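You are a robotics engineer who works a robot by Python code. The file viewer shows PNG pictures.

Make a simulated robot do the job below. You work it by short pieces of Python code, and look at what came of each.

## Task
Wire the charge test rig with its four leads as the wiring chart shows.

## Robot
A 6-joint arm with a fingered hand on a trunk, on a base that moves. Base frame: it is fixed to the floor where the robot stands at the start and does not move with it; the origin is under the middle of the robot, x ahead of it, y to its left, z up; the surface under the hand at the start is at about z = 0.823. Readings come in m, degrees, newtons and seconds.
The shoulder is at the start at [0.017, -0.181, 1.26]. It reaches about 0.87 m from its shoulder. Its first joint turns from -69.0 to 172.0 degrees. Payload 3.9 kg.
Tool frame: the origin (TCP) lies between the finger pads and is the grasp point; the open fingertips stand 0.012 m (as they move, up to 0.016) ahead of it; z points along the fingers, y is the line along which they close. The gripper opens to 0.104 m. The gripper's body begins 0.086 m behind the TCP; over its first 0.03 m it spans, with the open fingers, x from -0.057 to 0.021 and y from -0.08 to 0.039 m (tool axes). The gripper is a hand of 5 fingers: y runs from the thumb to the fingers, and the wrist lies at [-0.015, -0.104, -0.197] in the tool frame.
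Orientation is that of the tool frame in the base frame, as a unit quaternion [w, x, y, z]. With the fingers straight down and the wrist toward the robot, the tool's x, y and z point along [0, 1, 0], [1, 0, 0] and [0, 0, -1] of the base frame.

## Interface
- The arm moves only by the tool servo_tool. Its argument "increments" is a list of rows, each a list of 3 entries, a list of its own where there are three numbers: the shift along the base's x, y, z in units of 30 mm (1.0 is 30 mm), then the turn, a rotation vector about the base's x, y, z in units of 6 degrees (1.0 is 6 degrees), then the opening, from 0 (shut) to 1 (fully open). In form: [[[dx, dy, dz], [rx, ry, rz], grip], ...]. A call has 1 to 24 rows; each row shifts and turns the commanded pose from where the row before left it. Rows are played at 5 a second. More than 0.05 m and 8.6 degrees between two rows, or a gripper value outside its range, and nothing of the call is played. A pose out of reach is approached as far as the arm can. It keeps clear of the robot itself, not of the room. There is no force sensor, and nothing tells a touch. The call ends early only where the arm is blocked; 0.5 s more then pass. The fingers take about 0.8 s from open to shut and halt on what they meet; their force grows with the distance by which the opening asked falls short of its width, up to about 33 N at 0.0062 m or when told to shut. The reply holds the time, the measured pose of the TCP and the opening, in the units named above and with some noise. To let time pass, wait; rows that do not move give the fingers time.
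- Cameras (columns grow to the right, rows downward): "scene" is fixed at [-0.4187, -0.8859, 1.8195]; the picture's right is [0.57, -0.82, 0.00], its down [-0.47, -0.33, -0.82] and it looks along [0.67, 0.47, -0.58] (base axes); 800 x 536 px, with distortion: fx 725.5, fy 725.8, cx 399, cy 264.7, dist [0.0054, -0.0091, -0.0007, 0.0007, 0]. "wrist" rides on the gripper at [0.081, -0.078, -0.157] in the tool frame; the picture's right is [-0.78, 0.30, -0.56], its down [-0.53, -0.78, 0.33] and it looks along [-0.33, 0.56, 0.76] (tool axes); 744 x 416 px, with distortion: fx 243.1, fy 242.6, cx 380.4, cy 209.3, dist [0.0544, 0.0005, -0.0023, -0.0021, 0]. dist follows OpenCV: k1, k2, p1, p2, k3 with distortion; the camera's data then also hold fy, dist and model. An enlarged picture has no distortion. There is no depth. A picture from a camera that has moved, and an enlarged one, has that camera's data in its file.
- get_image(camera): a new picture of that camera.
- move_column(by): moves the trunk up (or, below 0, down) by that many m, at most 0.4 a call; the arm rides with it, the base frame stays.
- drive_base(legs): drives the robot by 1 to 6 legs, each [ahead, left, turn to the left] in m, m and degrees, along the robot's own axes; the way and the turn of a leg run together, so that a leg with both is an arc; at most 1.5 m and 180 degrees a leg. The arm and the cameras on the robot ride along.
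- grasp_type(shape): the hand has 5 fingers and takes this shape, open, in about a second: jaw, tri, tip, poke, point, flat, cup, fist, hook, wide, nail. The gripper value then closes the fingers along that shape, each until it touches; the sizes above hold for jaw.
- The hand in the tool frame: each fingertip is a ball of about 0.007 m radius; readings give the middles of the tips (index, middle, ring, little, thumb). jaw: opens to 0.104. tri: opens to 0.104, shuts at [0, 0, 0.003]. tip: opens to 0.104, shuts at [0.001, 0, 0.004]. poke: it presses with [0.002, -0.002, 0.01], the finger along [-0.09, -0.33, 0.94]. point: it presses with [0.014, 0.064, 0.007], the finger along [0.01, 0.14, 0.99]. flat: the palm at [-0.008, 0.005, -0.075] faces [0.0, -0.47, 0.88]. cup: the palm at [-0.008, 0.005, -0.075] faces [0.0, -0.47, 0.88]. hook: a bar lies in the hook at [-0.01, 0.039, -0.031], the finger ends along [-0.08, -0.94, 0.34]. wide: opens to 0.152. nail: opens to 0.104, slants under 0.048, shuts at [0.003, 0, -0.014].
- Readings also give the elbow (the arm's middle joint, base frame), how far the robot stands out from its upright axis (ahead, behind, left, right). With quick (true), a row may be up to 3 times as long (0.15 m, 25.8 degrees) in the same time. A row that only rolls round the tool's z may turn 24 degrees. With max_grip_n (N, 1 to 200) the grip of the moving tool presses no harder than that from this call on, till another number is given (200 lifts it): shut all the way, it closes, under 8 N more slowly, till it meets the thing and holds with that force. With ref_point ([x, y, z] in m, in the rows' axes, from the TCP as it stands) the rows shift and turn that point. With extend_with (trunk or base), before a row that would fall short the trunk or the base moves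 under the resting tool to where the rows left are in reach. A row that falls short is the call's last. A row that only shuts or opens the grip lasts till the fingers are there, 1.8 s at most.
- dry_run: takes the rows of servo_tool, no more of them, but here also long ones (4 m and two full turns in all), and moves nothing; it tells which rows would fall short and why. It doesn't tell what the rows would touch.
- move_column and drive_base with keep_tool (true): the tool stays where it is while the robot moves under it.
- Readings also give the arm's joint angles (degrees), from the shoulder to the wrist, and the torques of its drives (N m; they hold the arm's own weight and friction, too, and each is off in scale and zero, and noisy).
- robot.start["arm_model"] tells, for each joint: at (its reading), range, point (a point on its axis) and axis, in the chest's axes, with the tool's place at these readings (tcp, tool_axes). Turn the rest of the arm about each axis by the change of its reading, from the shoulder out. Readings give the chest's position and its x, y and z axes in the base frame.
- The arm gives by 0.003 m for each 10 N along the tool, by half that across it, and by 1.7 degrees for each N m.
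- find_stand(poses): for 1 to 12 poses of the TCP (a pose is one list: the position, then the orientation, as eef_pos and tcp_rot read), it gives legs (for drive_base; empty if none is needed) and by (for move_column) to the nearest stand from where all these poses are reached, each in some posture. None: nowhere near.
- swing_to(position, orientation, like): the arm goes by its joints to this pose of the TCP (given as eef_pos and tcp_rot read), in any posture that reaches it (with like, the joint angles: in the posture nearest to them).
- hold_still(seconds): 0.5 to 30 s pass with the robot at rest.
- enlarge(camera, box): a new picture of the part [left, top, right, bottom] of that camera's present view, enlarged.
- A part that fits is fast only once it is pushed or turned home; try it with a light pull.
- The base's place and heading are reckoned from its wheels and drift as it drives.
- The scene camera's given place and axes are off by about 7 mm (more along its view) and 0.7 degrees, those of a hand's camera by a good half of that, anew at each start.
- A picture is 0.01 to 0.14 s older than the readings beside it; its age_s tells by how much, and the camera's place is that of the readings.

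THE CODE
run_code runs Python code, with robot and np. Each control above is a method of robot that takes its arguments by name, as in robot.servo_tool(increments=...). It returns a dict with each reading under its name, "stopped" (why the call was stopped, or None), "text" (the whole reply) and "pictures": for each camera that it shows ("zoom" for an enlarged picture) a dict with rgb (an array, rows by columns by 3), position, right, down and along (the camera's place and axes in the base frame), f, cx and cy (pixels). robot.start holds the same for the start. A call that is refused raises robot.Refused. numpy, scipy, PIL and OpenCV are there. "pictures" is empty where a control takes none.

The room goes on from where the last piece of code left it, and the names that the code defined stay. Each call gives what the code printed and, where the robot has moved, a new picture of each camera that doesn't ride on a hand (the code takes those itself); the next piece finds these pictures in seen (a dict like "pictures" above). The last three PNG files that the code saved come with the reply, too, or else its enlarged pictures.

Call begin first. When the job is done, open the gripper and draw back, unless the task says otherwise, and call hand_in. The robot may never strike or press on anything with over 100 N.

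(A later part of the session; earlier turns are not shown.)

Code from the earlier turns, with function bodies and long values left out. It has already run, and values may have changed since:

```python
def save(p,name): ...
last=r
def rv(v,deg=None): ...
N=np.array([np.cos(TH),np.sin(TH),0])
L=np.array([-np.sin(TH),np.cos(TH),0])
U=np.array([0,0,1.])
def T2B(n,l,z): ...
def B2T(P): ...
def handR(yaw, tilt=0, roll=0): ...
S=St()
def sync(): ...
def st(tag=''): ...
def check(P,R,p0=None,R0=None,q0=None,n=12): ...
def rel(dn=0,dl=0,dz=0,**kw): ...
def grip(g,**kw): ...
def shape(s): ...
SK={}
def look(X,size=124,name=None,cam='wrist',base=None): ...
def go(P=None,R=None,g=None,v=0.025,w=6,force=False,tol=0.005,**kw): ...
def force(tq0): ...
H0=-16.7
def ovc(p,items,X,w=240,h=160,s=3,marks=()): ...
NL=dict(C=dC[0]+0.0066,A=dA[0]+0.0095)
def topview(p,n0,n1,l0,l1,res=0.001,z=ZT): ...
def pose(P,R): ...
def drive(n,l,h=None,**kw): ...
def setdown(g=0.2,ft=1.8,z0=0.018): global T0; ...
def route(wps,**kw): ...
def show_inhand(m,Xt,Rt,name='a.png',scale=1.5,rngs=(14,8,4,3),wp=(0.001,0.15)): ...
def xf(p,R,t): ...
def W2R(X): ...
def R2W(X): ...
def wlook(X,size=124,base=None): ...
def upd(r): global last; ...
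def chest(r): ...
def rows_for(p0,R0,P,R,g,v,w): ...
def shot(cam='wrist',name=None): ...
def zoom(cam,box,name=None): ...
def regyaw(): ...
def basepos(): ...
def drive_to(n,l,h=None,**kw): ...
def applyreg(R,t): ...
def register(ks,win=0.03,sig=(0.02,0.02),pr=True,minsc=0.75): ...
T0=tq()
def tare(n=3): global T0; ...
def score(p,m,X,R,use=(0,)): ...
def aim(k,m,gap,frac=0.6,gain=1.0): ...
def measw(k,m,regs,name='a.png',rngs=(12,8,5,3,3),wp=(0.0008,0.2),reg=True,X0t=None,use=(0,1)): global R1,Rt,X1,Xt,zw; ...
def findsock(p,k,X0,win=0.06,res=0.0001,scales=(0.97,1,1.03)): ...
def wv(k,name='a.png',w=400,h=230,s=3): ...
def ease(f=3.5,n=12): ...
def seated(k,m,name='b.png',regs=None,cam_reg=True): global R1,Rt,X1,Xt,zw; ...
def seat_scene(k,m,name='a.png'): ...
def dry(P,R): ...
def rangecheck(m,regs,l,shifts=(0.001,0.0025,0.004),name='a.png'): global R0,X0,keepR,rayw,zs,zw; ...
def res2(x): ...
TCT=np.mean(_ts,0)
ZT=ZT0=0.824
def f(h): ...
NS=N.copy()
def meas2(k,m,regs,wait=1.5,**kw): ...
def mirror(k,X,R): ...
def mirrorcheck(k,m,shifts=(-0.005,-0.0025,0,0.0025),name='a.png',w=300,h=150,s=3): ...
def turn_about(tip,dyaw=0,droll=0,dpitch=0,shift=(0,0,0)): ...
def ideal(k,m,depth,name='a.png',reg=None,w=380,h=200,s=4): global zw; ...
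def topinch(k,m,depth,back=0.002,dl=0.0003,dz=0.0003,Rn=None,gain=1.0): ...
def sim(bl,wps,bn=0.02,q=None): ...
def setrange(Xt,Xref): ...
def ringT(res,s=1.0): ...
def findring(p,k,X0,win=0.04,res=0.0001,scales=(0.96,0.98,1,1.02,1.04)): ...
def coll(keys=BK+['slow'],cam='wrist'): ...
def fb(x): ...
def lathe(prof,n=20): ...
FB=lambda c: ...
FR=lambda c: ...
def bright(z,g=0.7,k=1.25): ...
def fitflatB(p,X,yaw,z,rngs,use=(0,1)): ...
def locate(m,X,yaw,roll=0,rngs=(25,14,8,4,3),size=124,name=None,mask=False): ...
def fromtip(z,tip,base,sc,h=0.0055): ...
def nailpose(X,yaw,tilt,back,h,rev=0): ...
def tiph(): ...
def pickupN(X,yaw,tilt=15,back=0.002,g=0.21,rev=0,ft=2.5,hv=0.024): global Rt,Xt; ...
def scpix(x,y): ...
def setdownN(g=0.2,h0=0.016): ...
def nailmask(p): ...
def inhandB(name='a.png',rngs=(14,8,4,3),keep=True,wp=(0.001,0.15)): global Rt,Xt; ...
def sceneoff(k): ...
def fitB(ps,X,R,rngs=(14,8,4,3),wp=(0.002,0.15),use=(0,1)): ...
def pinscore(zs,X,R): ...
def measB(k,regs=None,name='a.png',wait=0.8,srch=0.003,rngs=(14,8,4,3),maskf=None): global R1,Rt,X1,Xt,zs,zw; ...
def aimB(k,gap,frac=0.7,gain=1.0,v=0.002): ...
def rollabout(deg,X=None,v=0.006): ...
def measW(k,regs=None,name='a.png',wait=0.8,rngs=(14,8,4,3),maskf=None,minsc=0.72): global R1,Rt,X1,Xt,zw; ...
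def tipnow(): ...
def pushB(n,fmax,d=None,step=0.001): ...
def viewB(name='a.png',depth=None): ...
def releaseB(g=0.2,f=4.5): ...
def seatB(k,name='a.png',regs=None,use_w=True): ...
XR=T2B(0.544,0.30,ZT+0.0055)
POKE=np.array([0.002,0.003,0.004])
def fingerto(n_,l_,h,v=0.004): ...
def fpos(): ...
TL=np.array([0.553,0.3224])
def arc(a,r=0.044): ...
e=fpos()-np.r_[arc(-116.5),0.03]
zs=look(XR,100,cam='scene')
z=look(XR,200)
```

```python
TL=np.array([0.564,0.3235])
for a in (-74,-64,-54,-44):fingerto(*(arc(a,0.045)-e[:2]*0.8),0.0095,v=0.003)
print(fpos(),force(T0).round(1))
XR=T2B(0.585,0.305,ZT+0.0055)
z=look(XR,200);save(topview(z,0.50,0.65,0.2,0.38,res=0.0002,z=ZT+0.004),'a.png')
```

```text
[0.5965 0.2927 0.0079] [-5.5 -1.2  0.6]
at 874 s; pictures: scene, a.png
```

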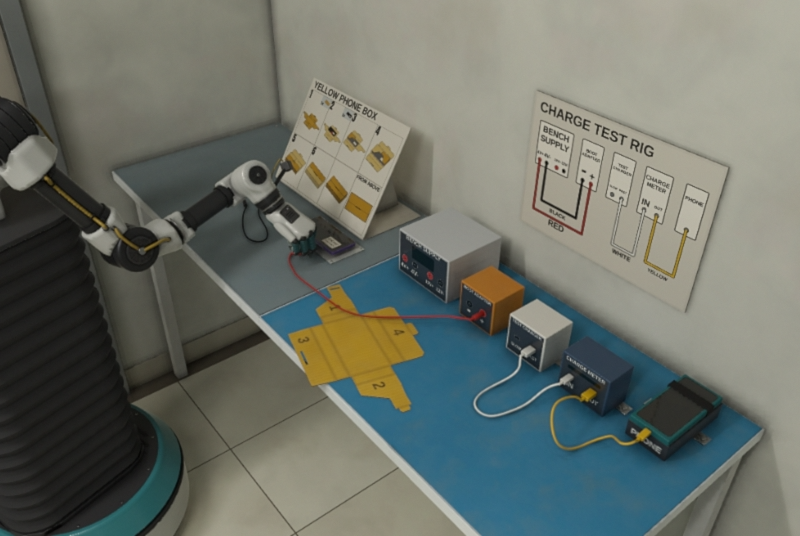

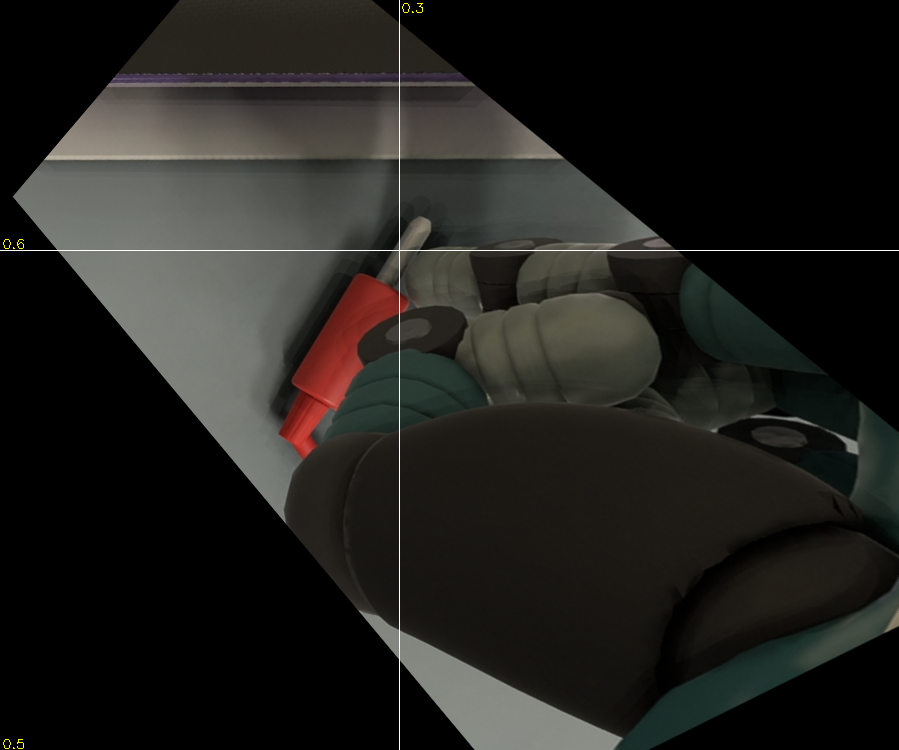

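```python
TL=np.array([0.562,0.3228])
for a in (-34,-23):fingerto(*(arc(a,0.045)-e[:2]*0.8),0.0105,v=0.003)
print(fpos())
go(S.cp-L*0.003+U*0.004,v=0.003);go(S.cp+U*0.06-N*0.01,v=0.012)
S.g=0.21;shape('nail');grip(0.21)
go(T2B(0.575,0.30,0.865),handR(H0-5,22,0),v=0.012)
XR=T2B(0.585,0.318,ZT+0.0055)
z=look(XR,200);save(topview(z,0.50,0.65,0.2,0.38,res=0.0002,z=ZT+0.0055),'a.png');st()
```

```text
[0.602  0.305  0.0109]
 T [0.576  0.2998 0.8633] err [ 1.  -0.2 -1.7] rot err [ 0.2 -0.1  0. ] w 0.0208 q [ 21.6  11.1  82.3 -31.4 -94.7 110.4] elb [0.18 0.4  0.97] t 882.9
at 883 s; pictures: scene, a.png
```

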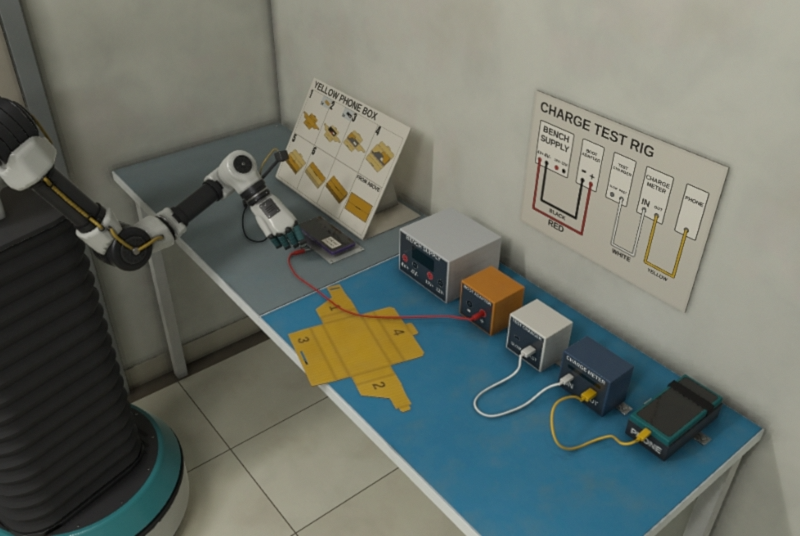

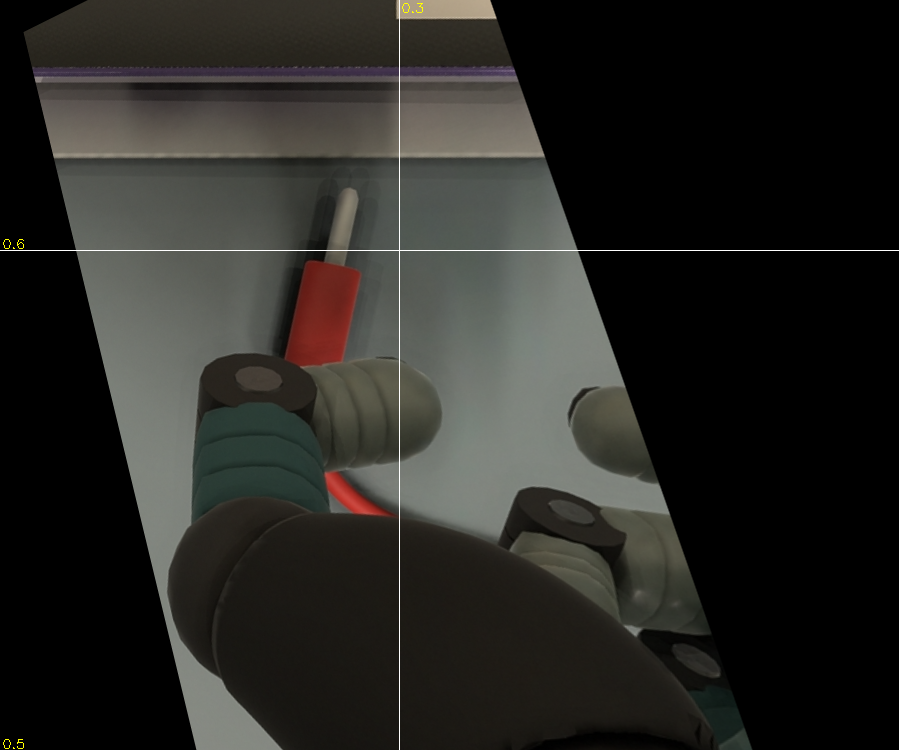

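```python
XR=T2B(0.584,0.3165,ZT+0.0055);yawR=-12
print(dry(*nailpose(XR,yawR,22,0.002,0.005)))
XR,RR,yawR=pickupN(XR,yawR,tilt=22,back=0.003);st()
```

```text
every row is in reach
True
T [0.5856 0.3146 0.8295] yaw -12.2 up -0.0 roll 0.0 0.26 corr [-0.8 -1.9 -8.5]
T [0.5831 0.3144 0.8295] yaw -12.2 up -0.0 roll 0.0 0.39 corr [-1.  -0.7 -2.3]
touch 6.0 6.6 [0.7 0.1 3.9]
final [  6.6   0.6 -13.1] left [ 0.5 -0.7  0.5] 1.17
 T [0.5838 0.3143 0.8165] err [2.1 0.4 0.6] rot err [-0.3 -0.2  0.3] w 0.0219 q [ 24.9   7.5  68.7 -35.7 -90.8 121.6] elb [0.19 0.43 0.97] t 890.4
at 890 s; pictures: scene, c.png, b.png, a.png
```

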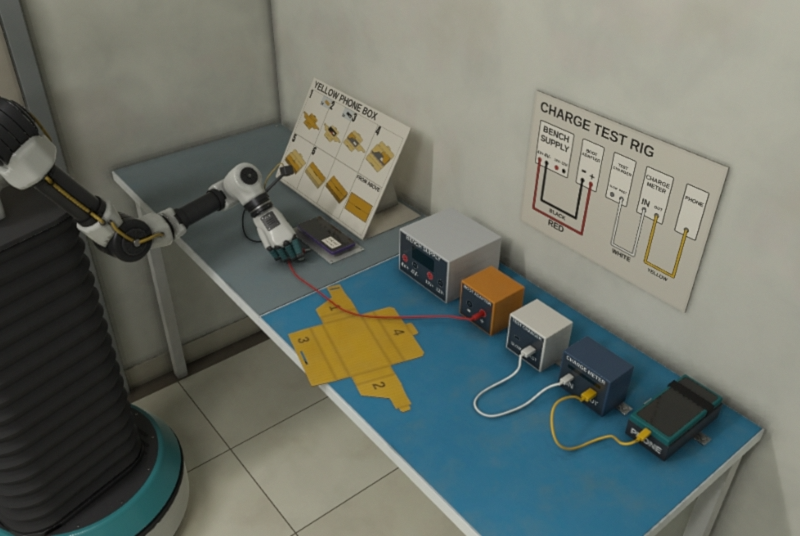

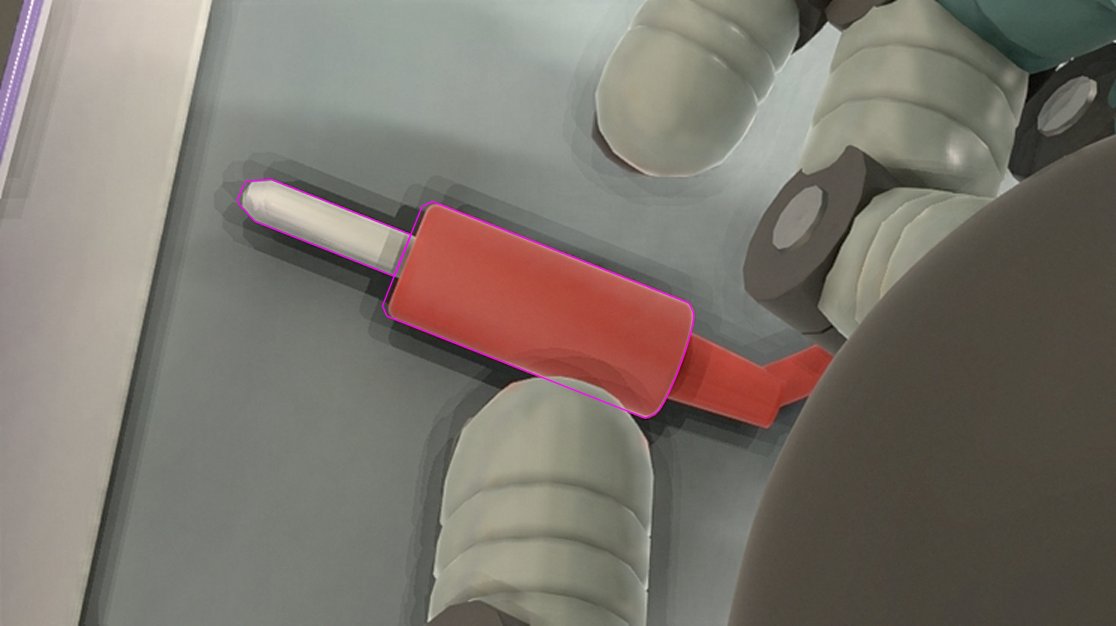

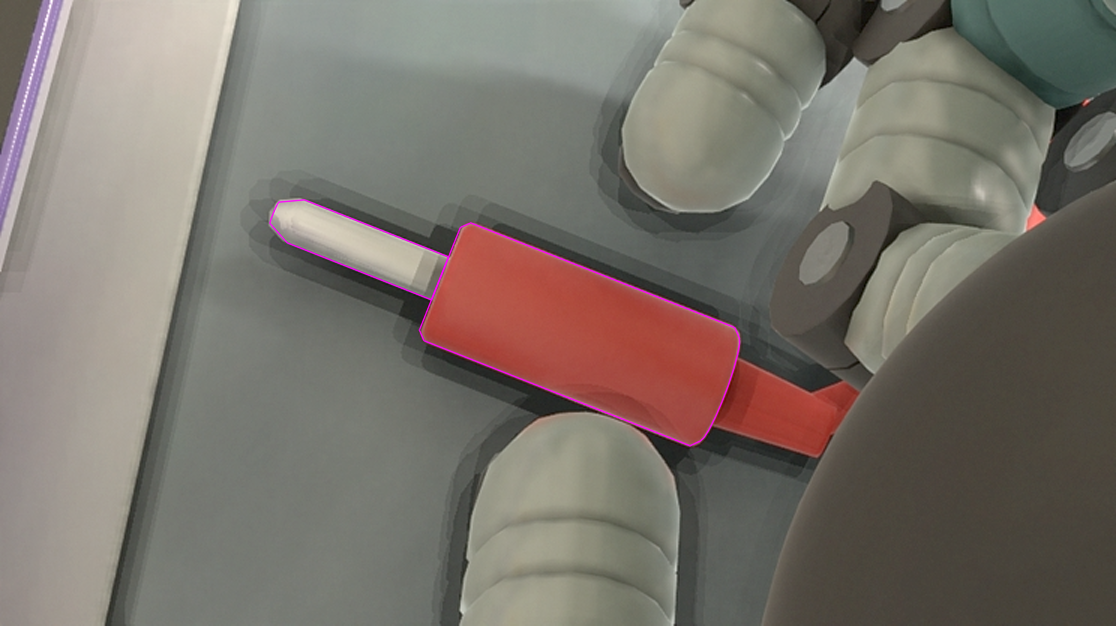

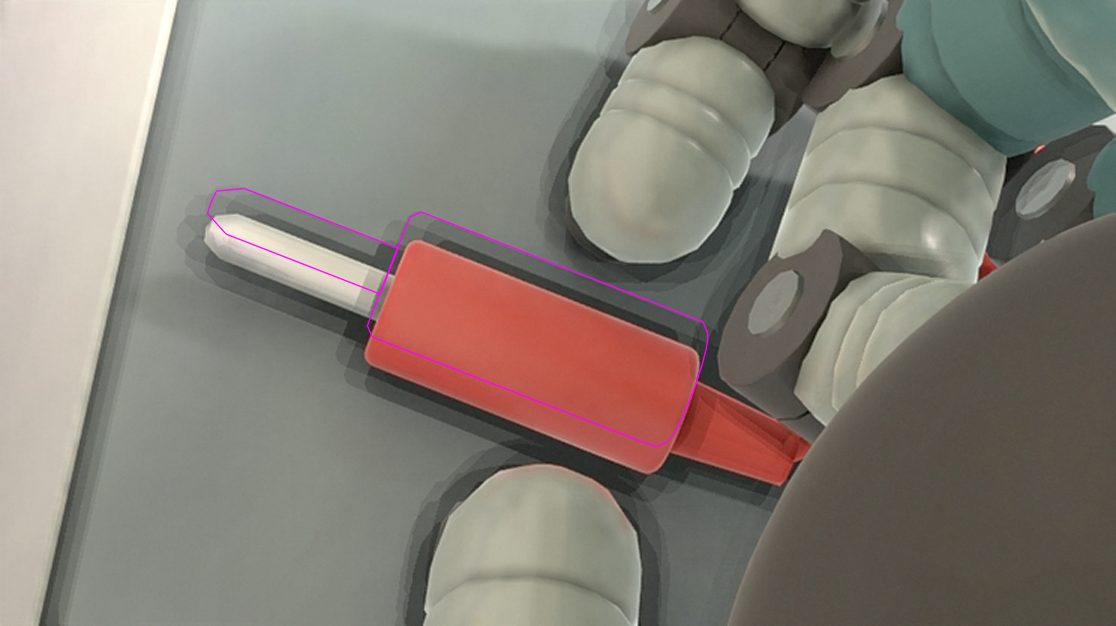

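```python
XR,RR,yawR,Xt,med=locate('B',XR+L*0.0023,yawR,rngs=(14,14,8,4,3));Rt=S.R.T@RR;print(Xt*1000,med)
rel(dz=0.0005)
grip(0.0,max_grip_n=5);upd(robot.hold_still(seconds=0.6))
inhandB('b.png',rngs=(25,14,8,4,3))
rel(dz=0.008,v=0.004);rel(dz=0.02,dn=-0.004,v=0.008);grip(0.0,max_grip_n=9);upd(robot.hold_still(seconds=0.8))
inhandB('a.png')
```

```text
[  6.6599  -1.8822 -13.1043] 0.44897920055675816
in tool [  6.2  -3.3 -12.6] range 0.9 T [0.5842 0.3192 0.83  ] yaw -10.2 up -3.0 roll 0.3 0.0077 [0.0039, 0.0075, -0.0135] [0.003, -0.0131, -0.0167]
in tool [  6.3  -4.2 -12.1] range 2.5 T [0.5808 0.3187 0.8566] yaw -9.2 up -3.4 roll 0.2 0.0043 [0.0038, 0.0068, -0.0134] [0.0034, -0.0129, -0.0151]
at 895 s; pictures: scene, b.png, a.png
```

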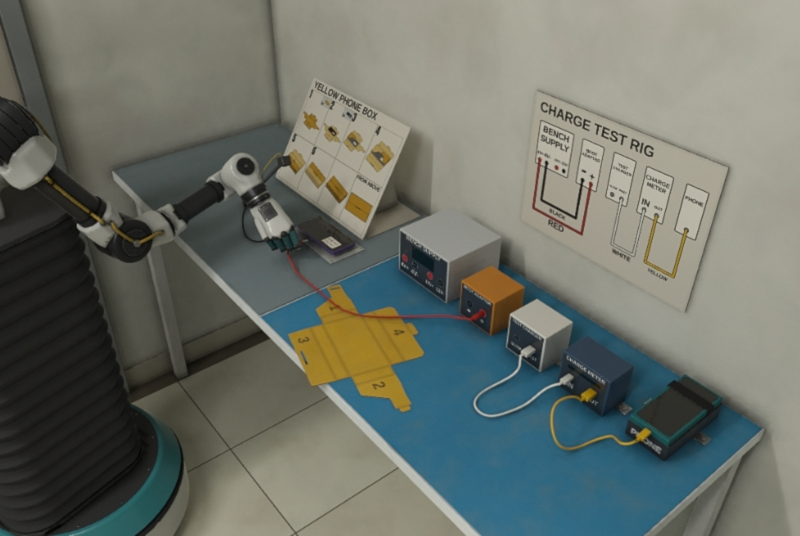

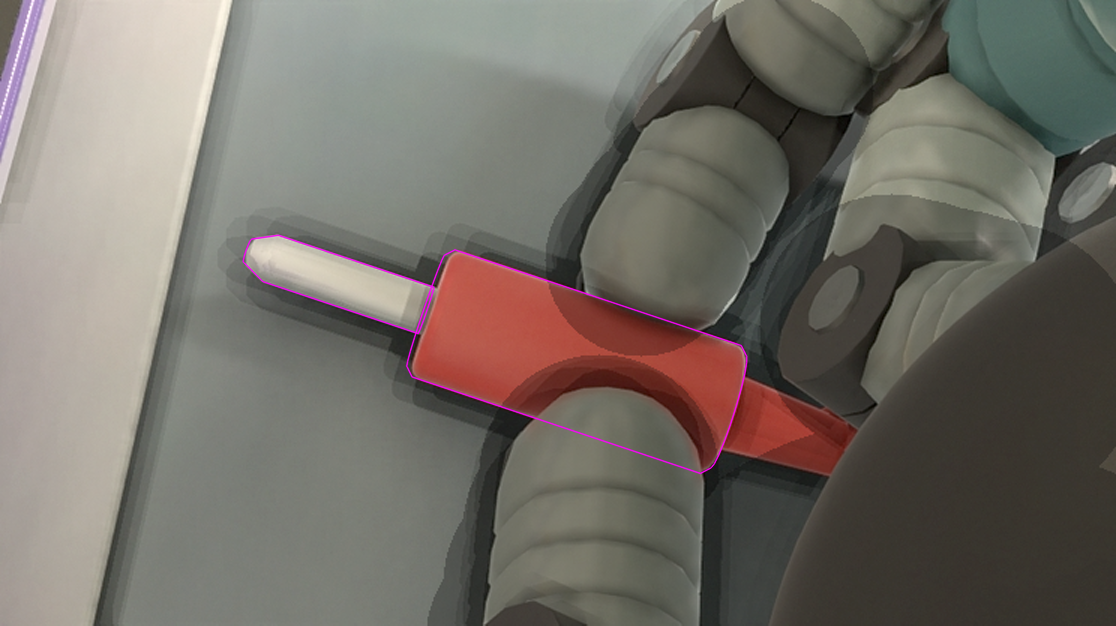

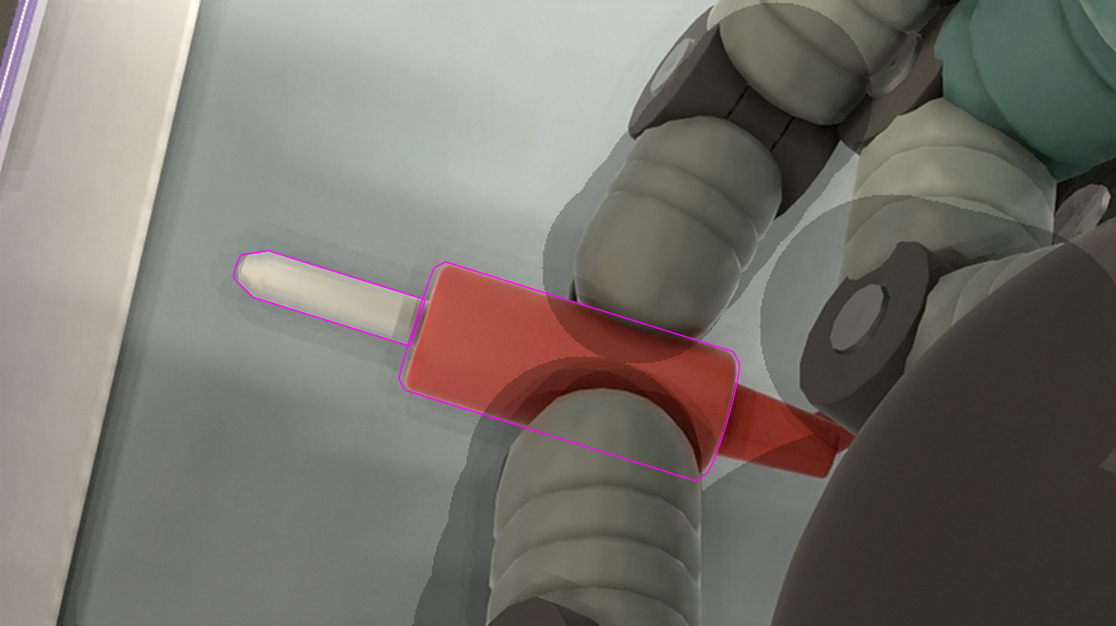

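```python
route([(0.565,0.28,0.875,-8,23,0)],v=0.01,w=4)
drive(0.01,0.405)
c,C=chest(last);b,h0=basepos()
register(['p4','m4','p12','m12'],win=0.06);register(['p4','m4','p12','m12'],sig=(0.003,0.004))
P,R=T2B(0.63,0.095,0.862),handR(H0-27,24,0);print(check(P,R));go(P,R,v=0.012,w=4)
Xt=setrange(Xt,TCT+(Xt-TCT)*(1+0.001/0.17))
KEY='p4';measB('p4',['p4','m4','p12','m12'],srch=0.004)
```

```text
base (array([0.0115, 0.4012]), np.float64(-0.6328309988771923)) 899.1
reg ['p4', 'm4', 'p12', 'm12'] step [-2.5 -0.9 -0.5] [ 0.03  0.02 -0.1 ] res [0.01 0.07 0.01 0.09]
reg ['p4', 'm4', 'p12', 'm12'] step [-0.  0.  0.] [-0.01 -0.    0.01] res [0.03 0.02 0.01 0.08]
(np.True_, array([ 35.,  12.,   0.,  59., -33., -98., 131.]), np.float64(0.968))
reg ['p4', 'm4', 'p12', 'm12'] step [ 0.2 -0.3  0.8] [-0.03 -0.04 -0.12] res [0.12 0.07 0.07 0.08]
shift 0.2 score 75 T [0.6326 0.0961 0.8728] yaw -23.5 up 1.8 | tip - socket [-73.78  -8.25   5.02] | in tool [ 5.3 -3.  -9.9] [0.0038, 0.0068, -0.0134] [0.0034, -0.0129, -0.0151]
at 902 s; pictures: scene, a.png
```

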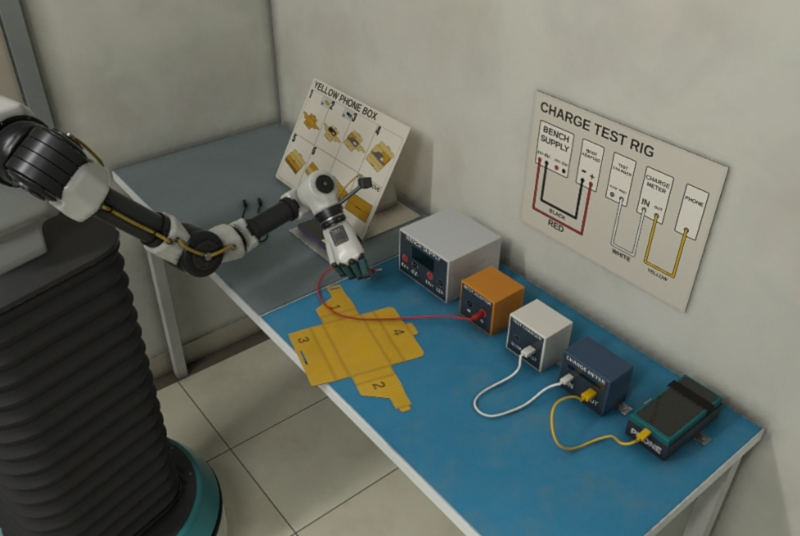

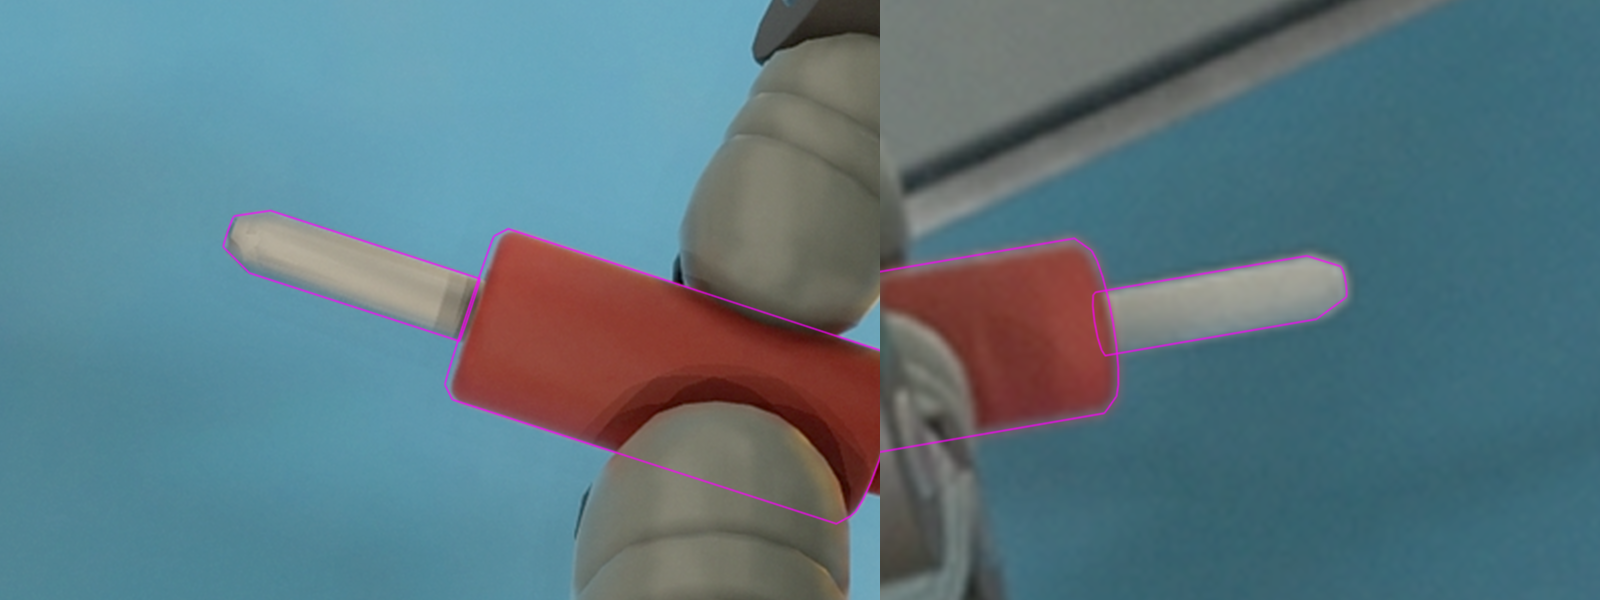

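```python
def squareB(k,gap,v=0.006):
    X,R=S.p+S.R@Xt,S.R@Rt;a=R[:,0];aT=B2T(a);dR=rv(U,-np.degrees(np.arctan2(aT[1],aT[0])));a2=dR@a;dR=rv(np.cross(a2,NS)+1e-9)@dR
    tip=X+a*NL['B'];go(S.cp+(SK[k]-NS*gap-tip)+(dR-np.eye(3))@(S.cp-tip),dR@S.cR,v=v,w=3)
squareB('p4',0.05)
measW('p4',['p4','m4','p12','m12'],name=None)
aimB('p4',0.025,v=0.004)
measW('p4',['p4','m4','p12','m12'],name='b.png')
aimB('p4',0.012,v=0.003,gain=0.8)
measW('p4',['p4','m4','p12','m12']);st()
```

```text
reg ['p4', 'm4', 'p12', 'm12'] step [-0.4 -0.3 -0.2] [-0.    0.01 -0.05] res [0.06 0.06 0.04 0.04]
T [0.6531 0.0946 0.8683] yaw 0.0 up 0.2  | tip - socket [-50.9    1.61  -0.27] | in tool [ 5.1 -3.  -9.9] free fit  0.4 up 1.0  [0.0038, 0.0068, -0.0134] [0.0034, -0.0129, -0.0151]
reg ['p4', 'm4', 'p12', 'm12'] step [ 0.2 -0.9  0. ] [-0.01  0.    0.02] res [0.06 0.08 0.02 0.04]
T [0.6789 0.092  0.8684] yaw -0.0 up 0.3  | tip - socket [-25.07  -0.94  -0.17] | in tool [ 5.2 -3.  -9.9] free fit  0.6 up 1.6  [0.0038, 0.0068, -0.0134] [0.0034, -0.0129, -0.0151]
miss p12 0.71
miss m12 0.65
reg ['p4', 'm4'] step [-0.4  0.3  0.2] [-0.02 -0.    0.  ] res [0.12 0.13]
T [0.692  0.0921 0.8689] yaw 0.1 up 0.2  | tip - socket [-11.98  -0.81   0.25] | in tool [ 5.2 -3.  -9.9] free fit  0.7 up 1.6  [0.0038, 0.0068, -0.0134] [0.0034, -0.0129, -0.0151]
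 T [0.6903 0.0888 0.8583] err [ 0.4 -0.6 -0.9] rot err [-0.1 -0.3 -0.1] w 0.0043 q [ 37.2  14.3  54.9 -30.  -80.8 111.9] elb [0.29 0.23 1.02] t 910.2
at 910 s; pictures: scene, b.png, a.png
```

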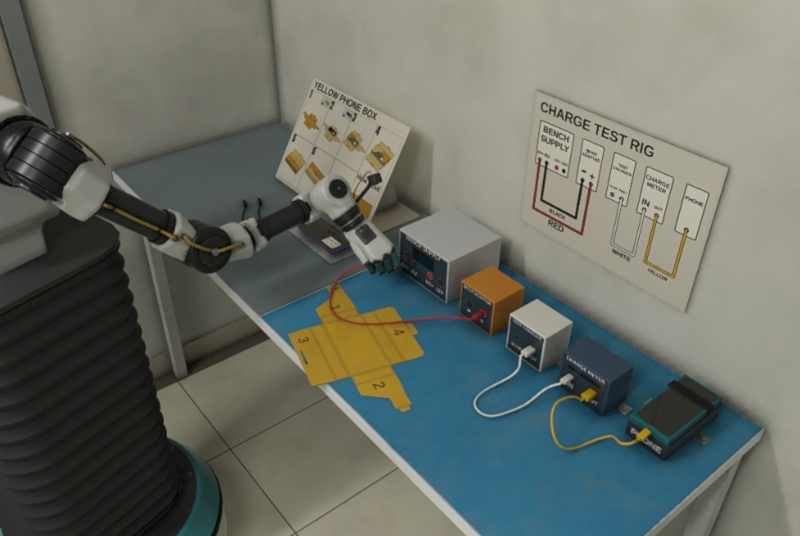

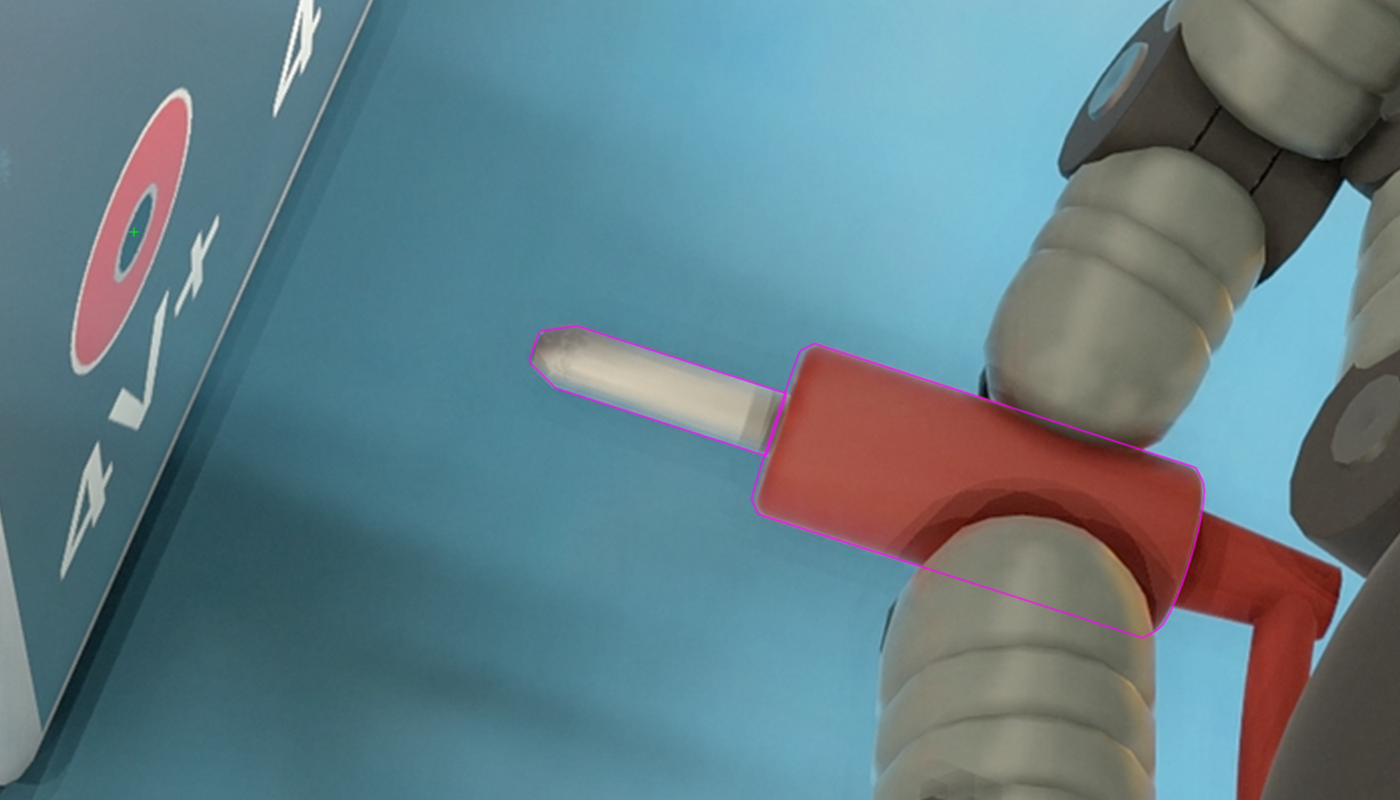

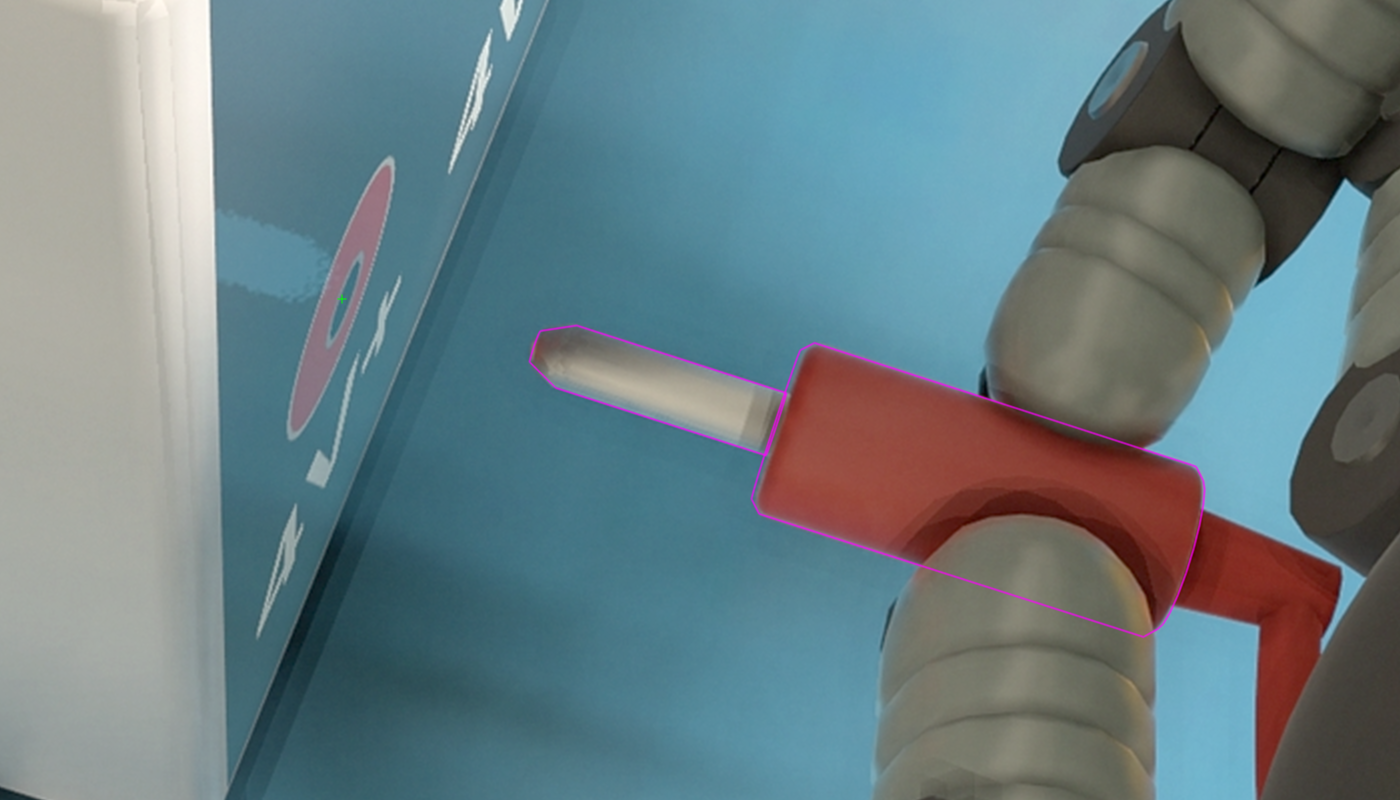

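```python
aimB('p4',0.003,frac=0.0,gain=0.7,v=0.002);measW('p4',name='b.png')
tare(2)
pushB(9,4.5)
viewB(depth=0.005)
```

```text
T [0.7005 0.0929 0.8677] yaw 0.0 up 0.2  | tip - socket [-3.51 -0.11 -0.9 ] | in tool [ 5.2 -3.  -9.8] free fit  0.6 up 1.4  [0.0038, 0.0068, -0.0134] [0.0034, -0.0129, -0.0151]
0 [-3.   0.  -0.4] [-0.7 -0.1  0. ]
1 [-1.6  0.9 -0.4] [-0.7 -0.2 -0.1]
2 [-0.6  0.2 -0.6] [-0.9 -0.2 -0.4]
3 [-0.1  0.2 -0.9] [-0.6 -0.2  0. ]
4 [ 1.9  0.1 -1.5] [-1.7  1.1  0.4]
5 [ 2.8  1.4 -0.8] [-1.4  1.   0.5]
6 [ 3.   0.9 -1.4] [-2.2  0.1 -0.4]
7 [ 4.5  0.5 -0.2] [-2.1 -0.7 -0.3]
8 [4.7 0.3 0.2] [-3.7  0.6  0.1]
0.0043 [0.0038, 0.0068, -0.0134] [0.0024, -0.0127, -0.014]
at 917 s; pictures: scene, b.png, a.png
```

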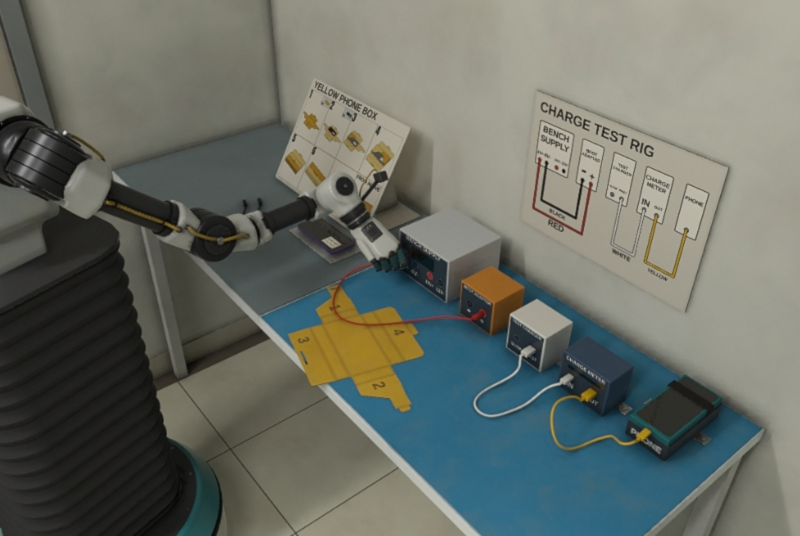

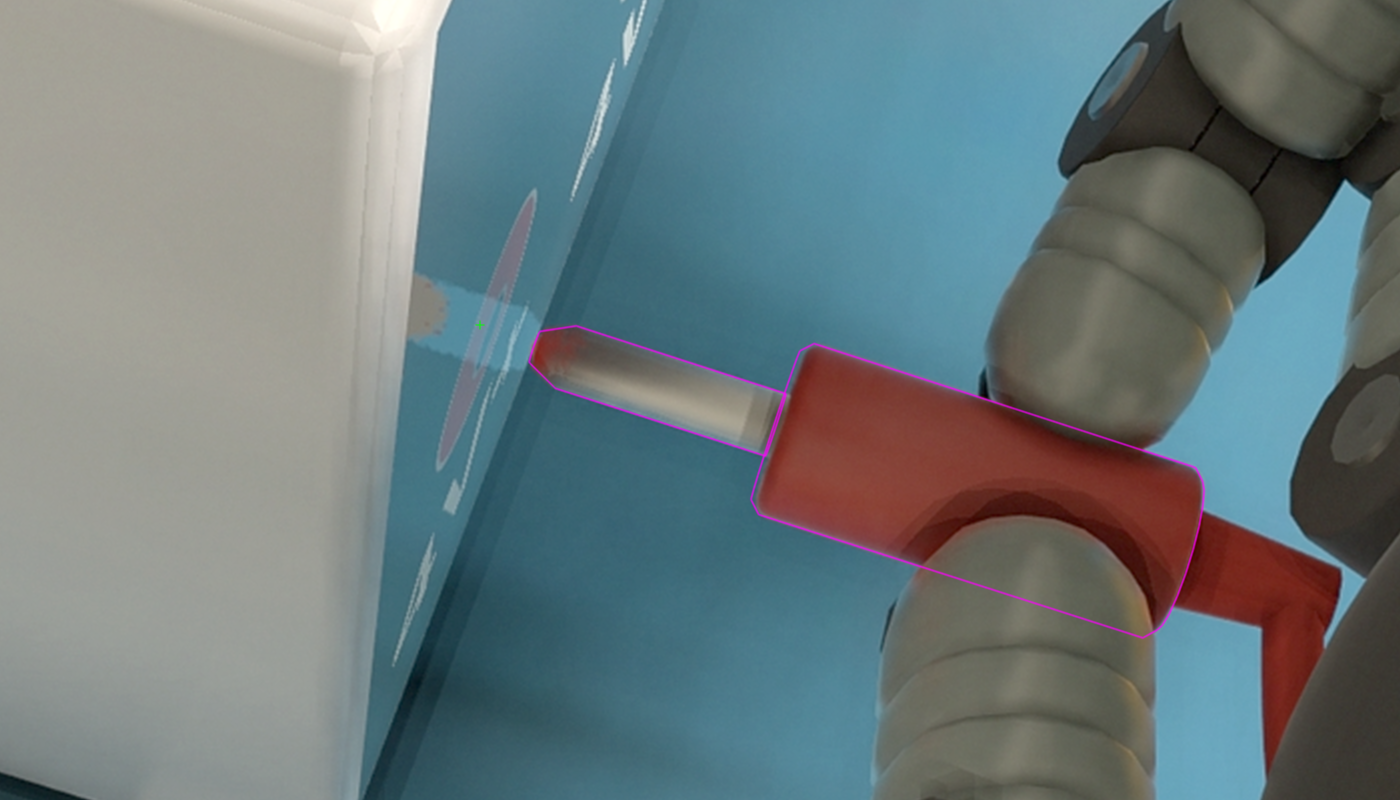

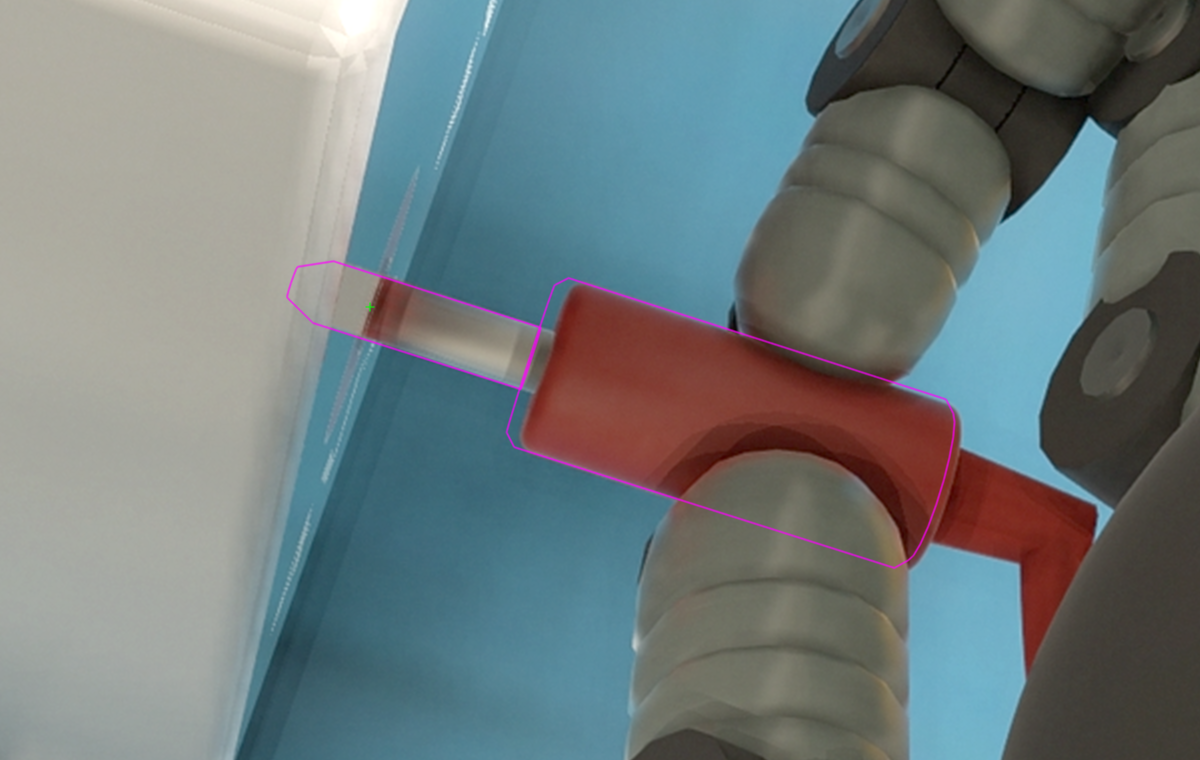

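```python
grip(0.0,max_grip_n=14)
pushB(9,7)
viewB('b.png',depth=0.012)
grip(0.0,max_grip_n=20)
pushB(6,11)
upd(robot.hold_still(seconds=0.6));print(force(T0).round(1))
viewB(depth=0.0155)
```

```text
0 [ 5.4 -2.5 -1.2] [-4.8 -2.4 -0.9]
1 [ 5.3 -1.2 -0.7] [-3.2 -2.8 -1.1]
2 [ 7.5  1.  -1.5] [-4.7  0.9  0.1]
3 [ 7.6  0.8 -1.5] [-3.5  0.4 -0.4]
4 [10.1  2.1 -1.3] [-3.9 -0.5 -0.8]
5 [ 8.5  0.8 -1.3] [-4.6 -1.2 -1.4]
6 [ 9.   0.7 -1.3] [-6.4 -1.  -0.5]
7 [ 9.7  0.5 -0.5] [-5.7 -0.2 -0.8]
8 [11.7  1.2 -0.8] [-7.3 -1.1 -1.3]
0.0035 [0.0059, 0.0075, -0.0126] [0.0024, -0.0121, -0.0153]
0 [11.7  1.  -1.3] [-8.3 -0.3 -1.6]
1 [12.7  1.1 -1.1] [-10.7   1.   -0.6]
2 [12.9  1.4 -1.3] [-11.3  -0.7  -1. ]
[-10.4  -1.   -2.3]
0.0032 [0.0038, 0.0066, -0.0132] [0.0024, -0.0121, -0.0153]
at 925 s; pictures: scene, b.png, a.png
```

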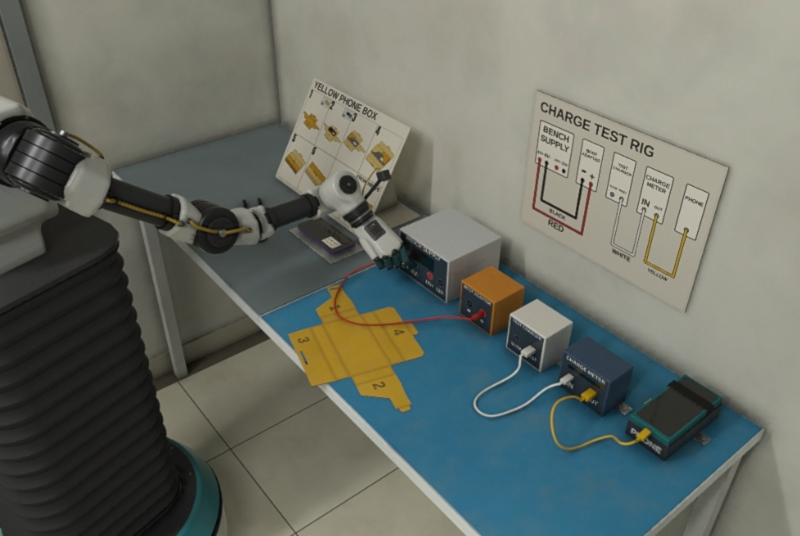

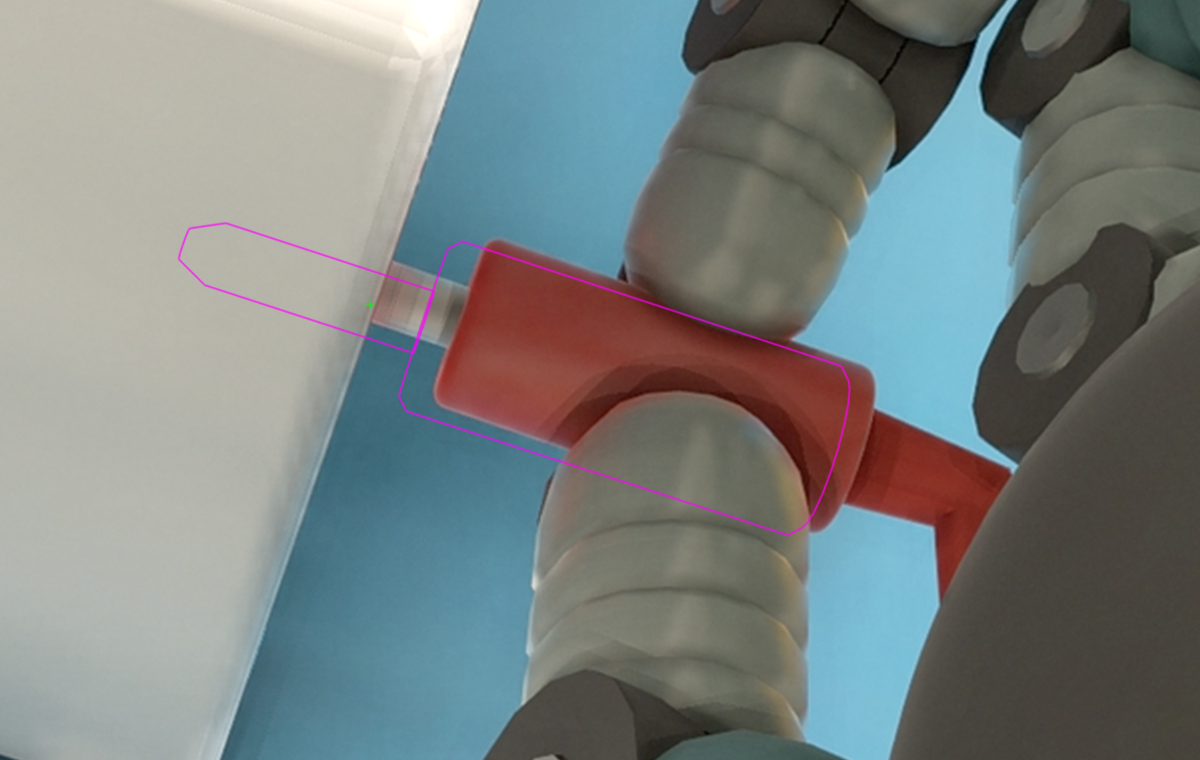

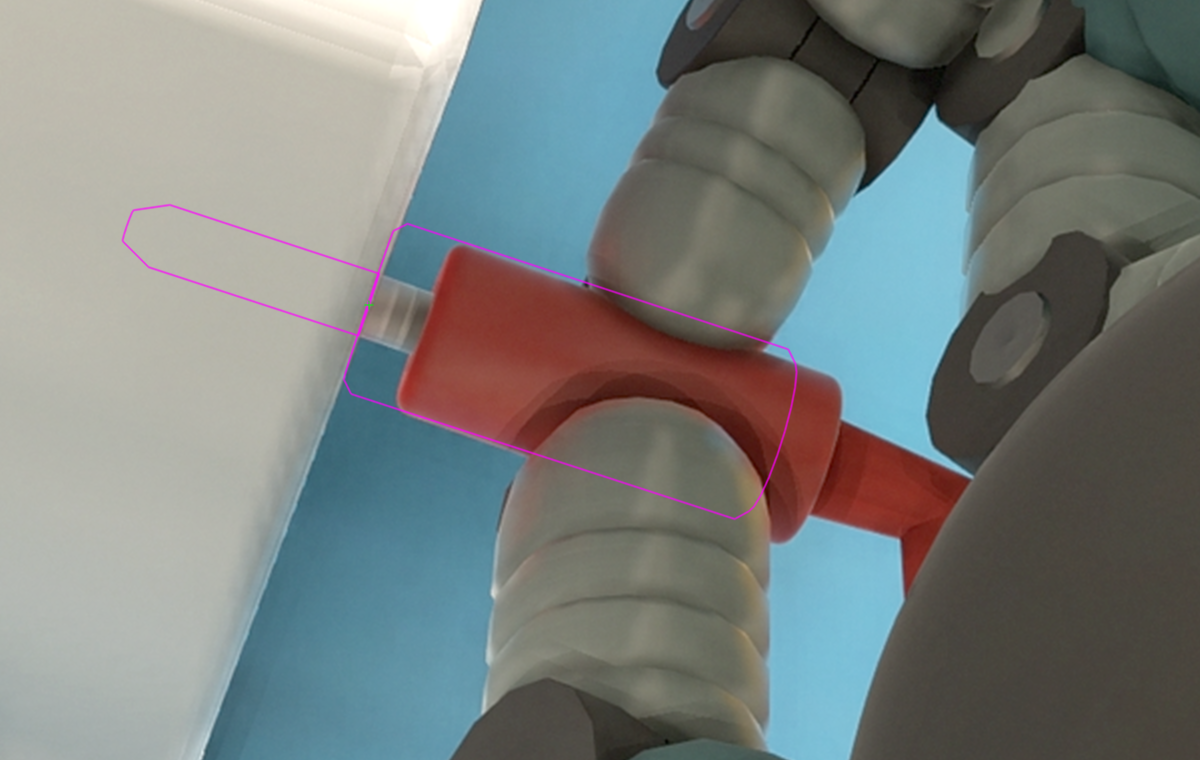

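```python
import inspect
grip(0.0,max_grip_n=25); pushB(6,15.5)
```

```text
0 [13.5  1.5 -1.2] [-11.9  -1.1  -1.8]
1 [16.5  0.7 -1. ] [-9.4 -0.7 -1.5]
2 [17.4  1.3 -0.8] [-9.2  0.2 -1.9]
3 [17.5  1.1 -1.1] [-11.1   0.6  -0.4]
4 [17.9  1.  -1.4] [-12.8   0.1  -0.8]
5 [17.9  1.  -1.2] [-14.1   1.2  -1.4]
at 928 s; pictures: scene
```

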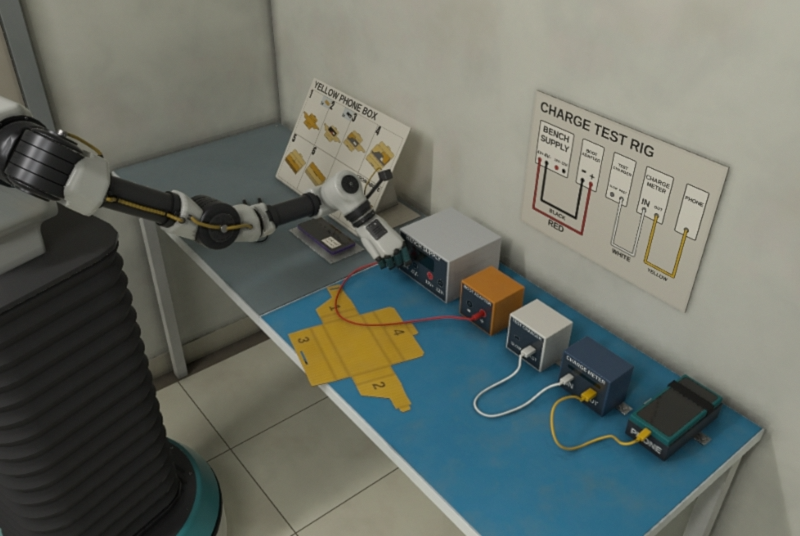

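```python
viewB('b.png',depth=0.0155)
releaseB()
go(S.cp+U*0.022-NS*0.003,v=0.005); go(S.cp+U*0.015-NS*0.06,v=0.012); sync(); go(S.cp-NS*0.02,handR(H0-10,30,0))
_=seatB('p4',regs=['m4','p12','m12'])
```

```text
0.0034 [0.0038, 0.0066, -0.0132] [0.0024, -0.0121, -0.0153]
eased 4 [-3.2 -1.1 -2.8]
reg ['m4', 'p12', 'm12'] step [-0.8 -0.3  0. ] [-0.02 -0.01  0.  ] res [0.08 0.02 0.08]
at 936 s; pictures: scene, b.png, a.png
```

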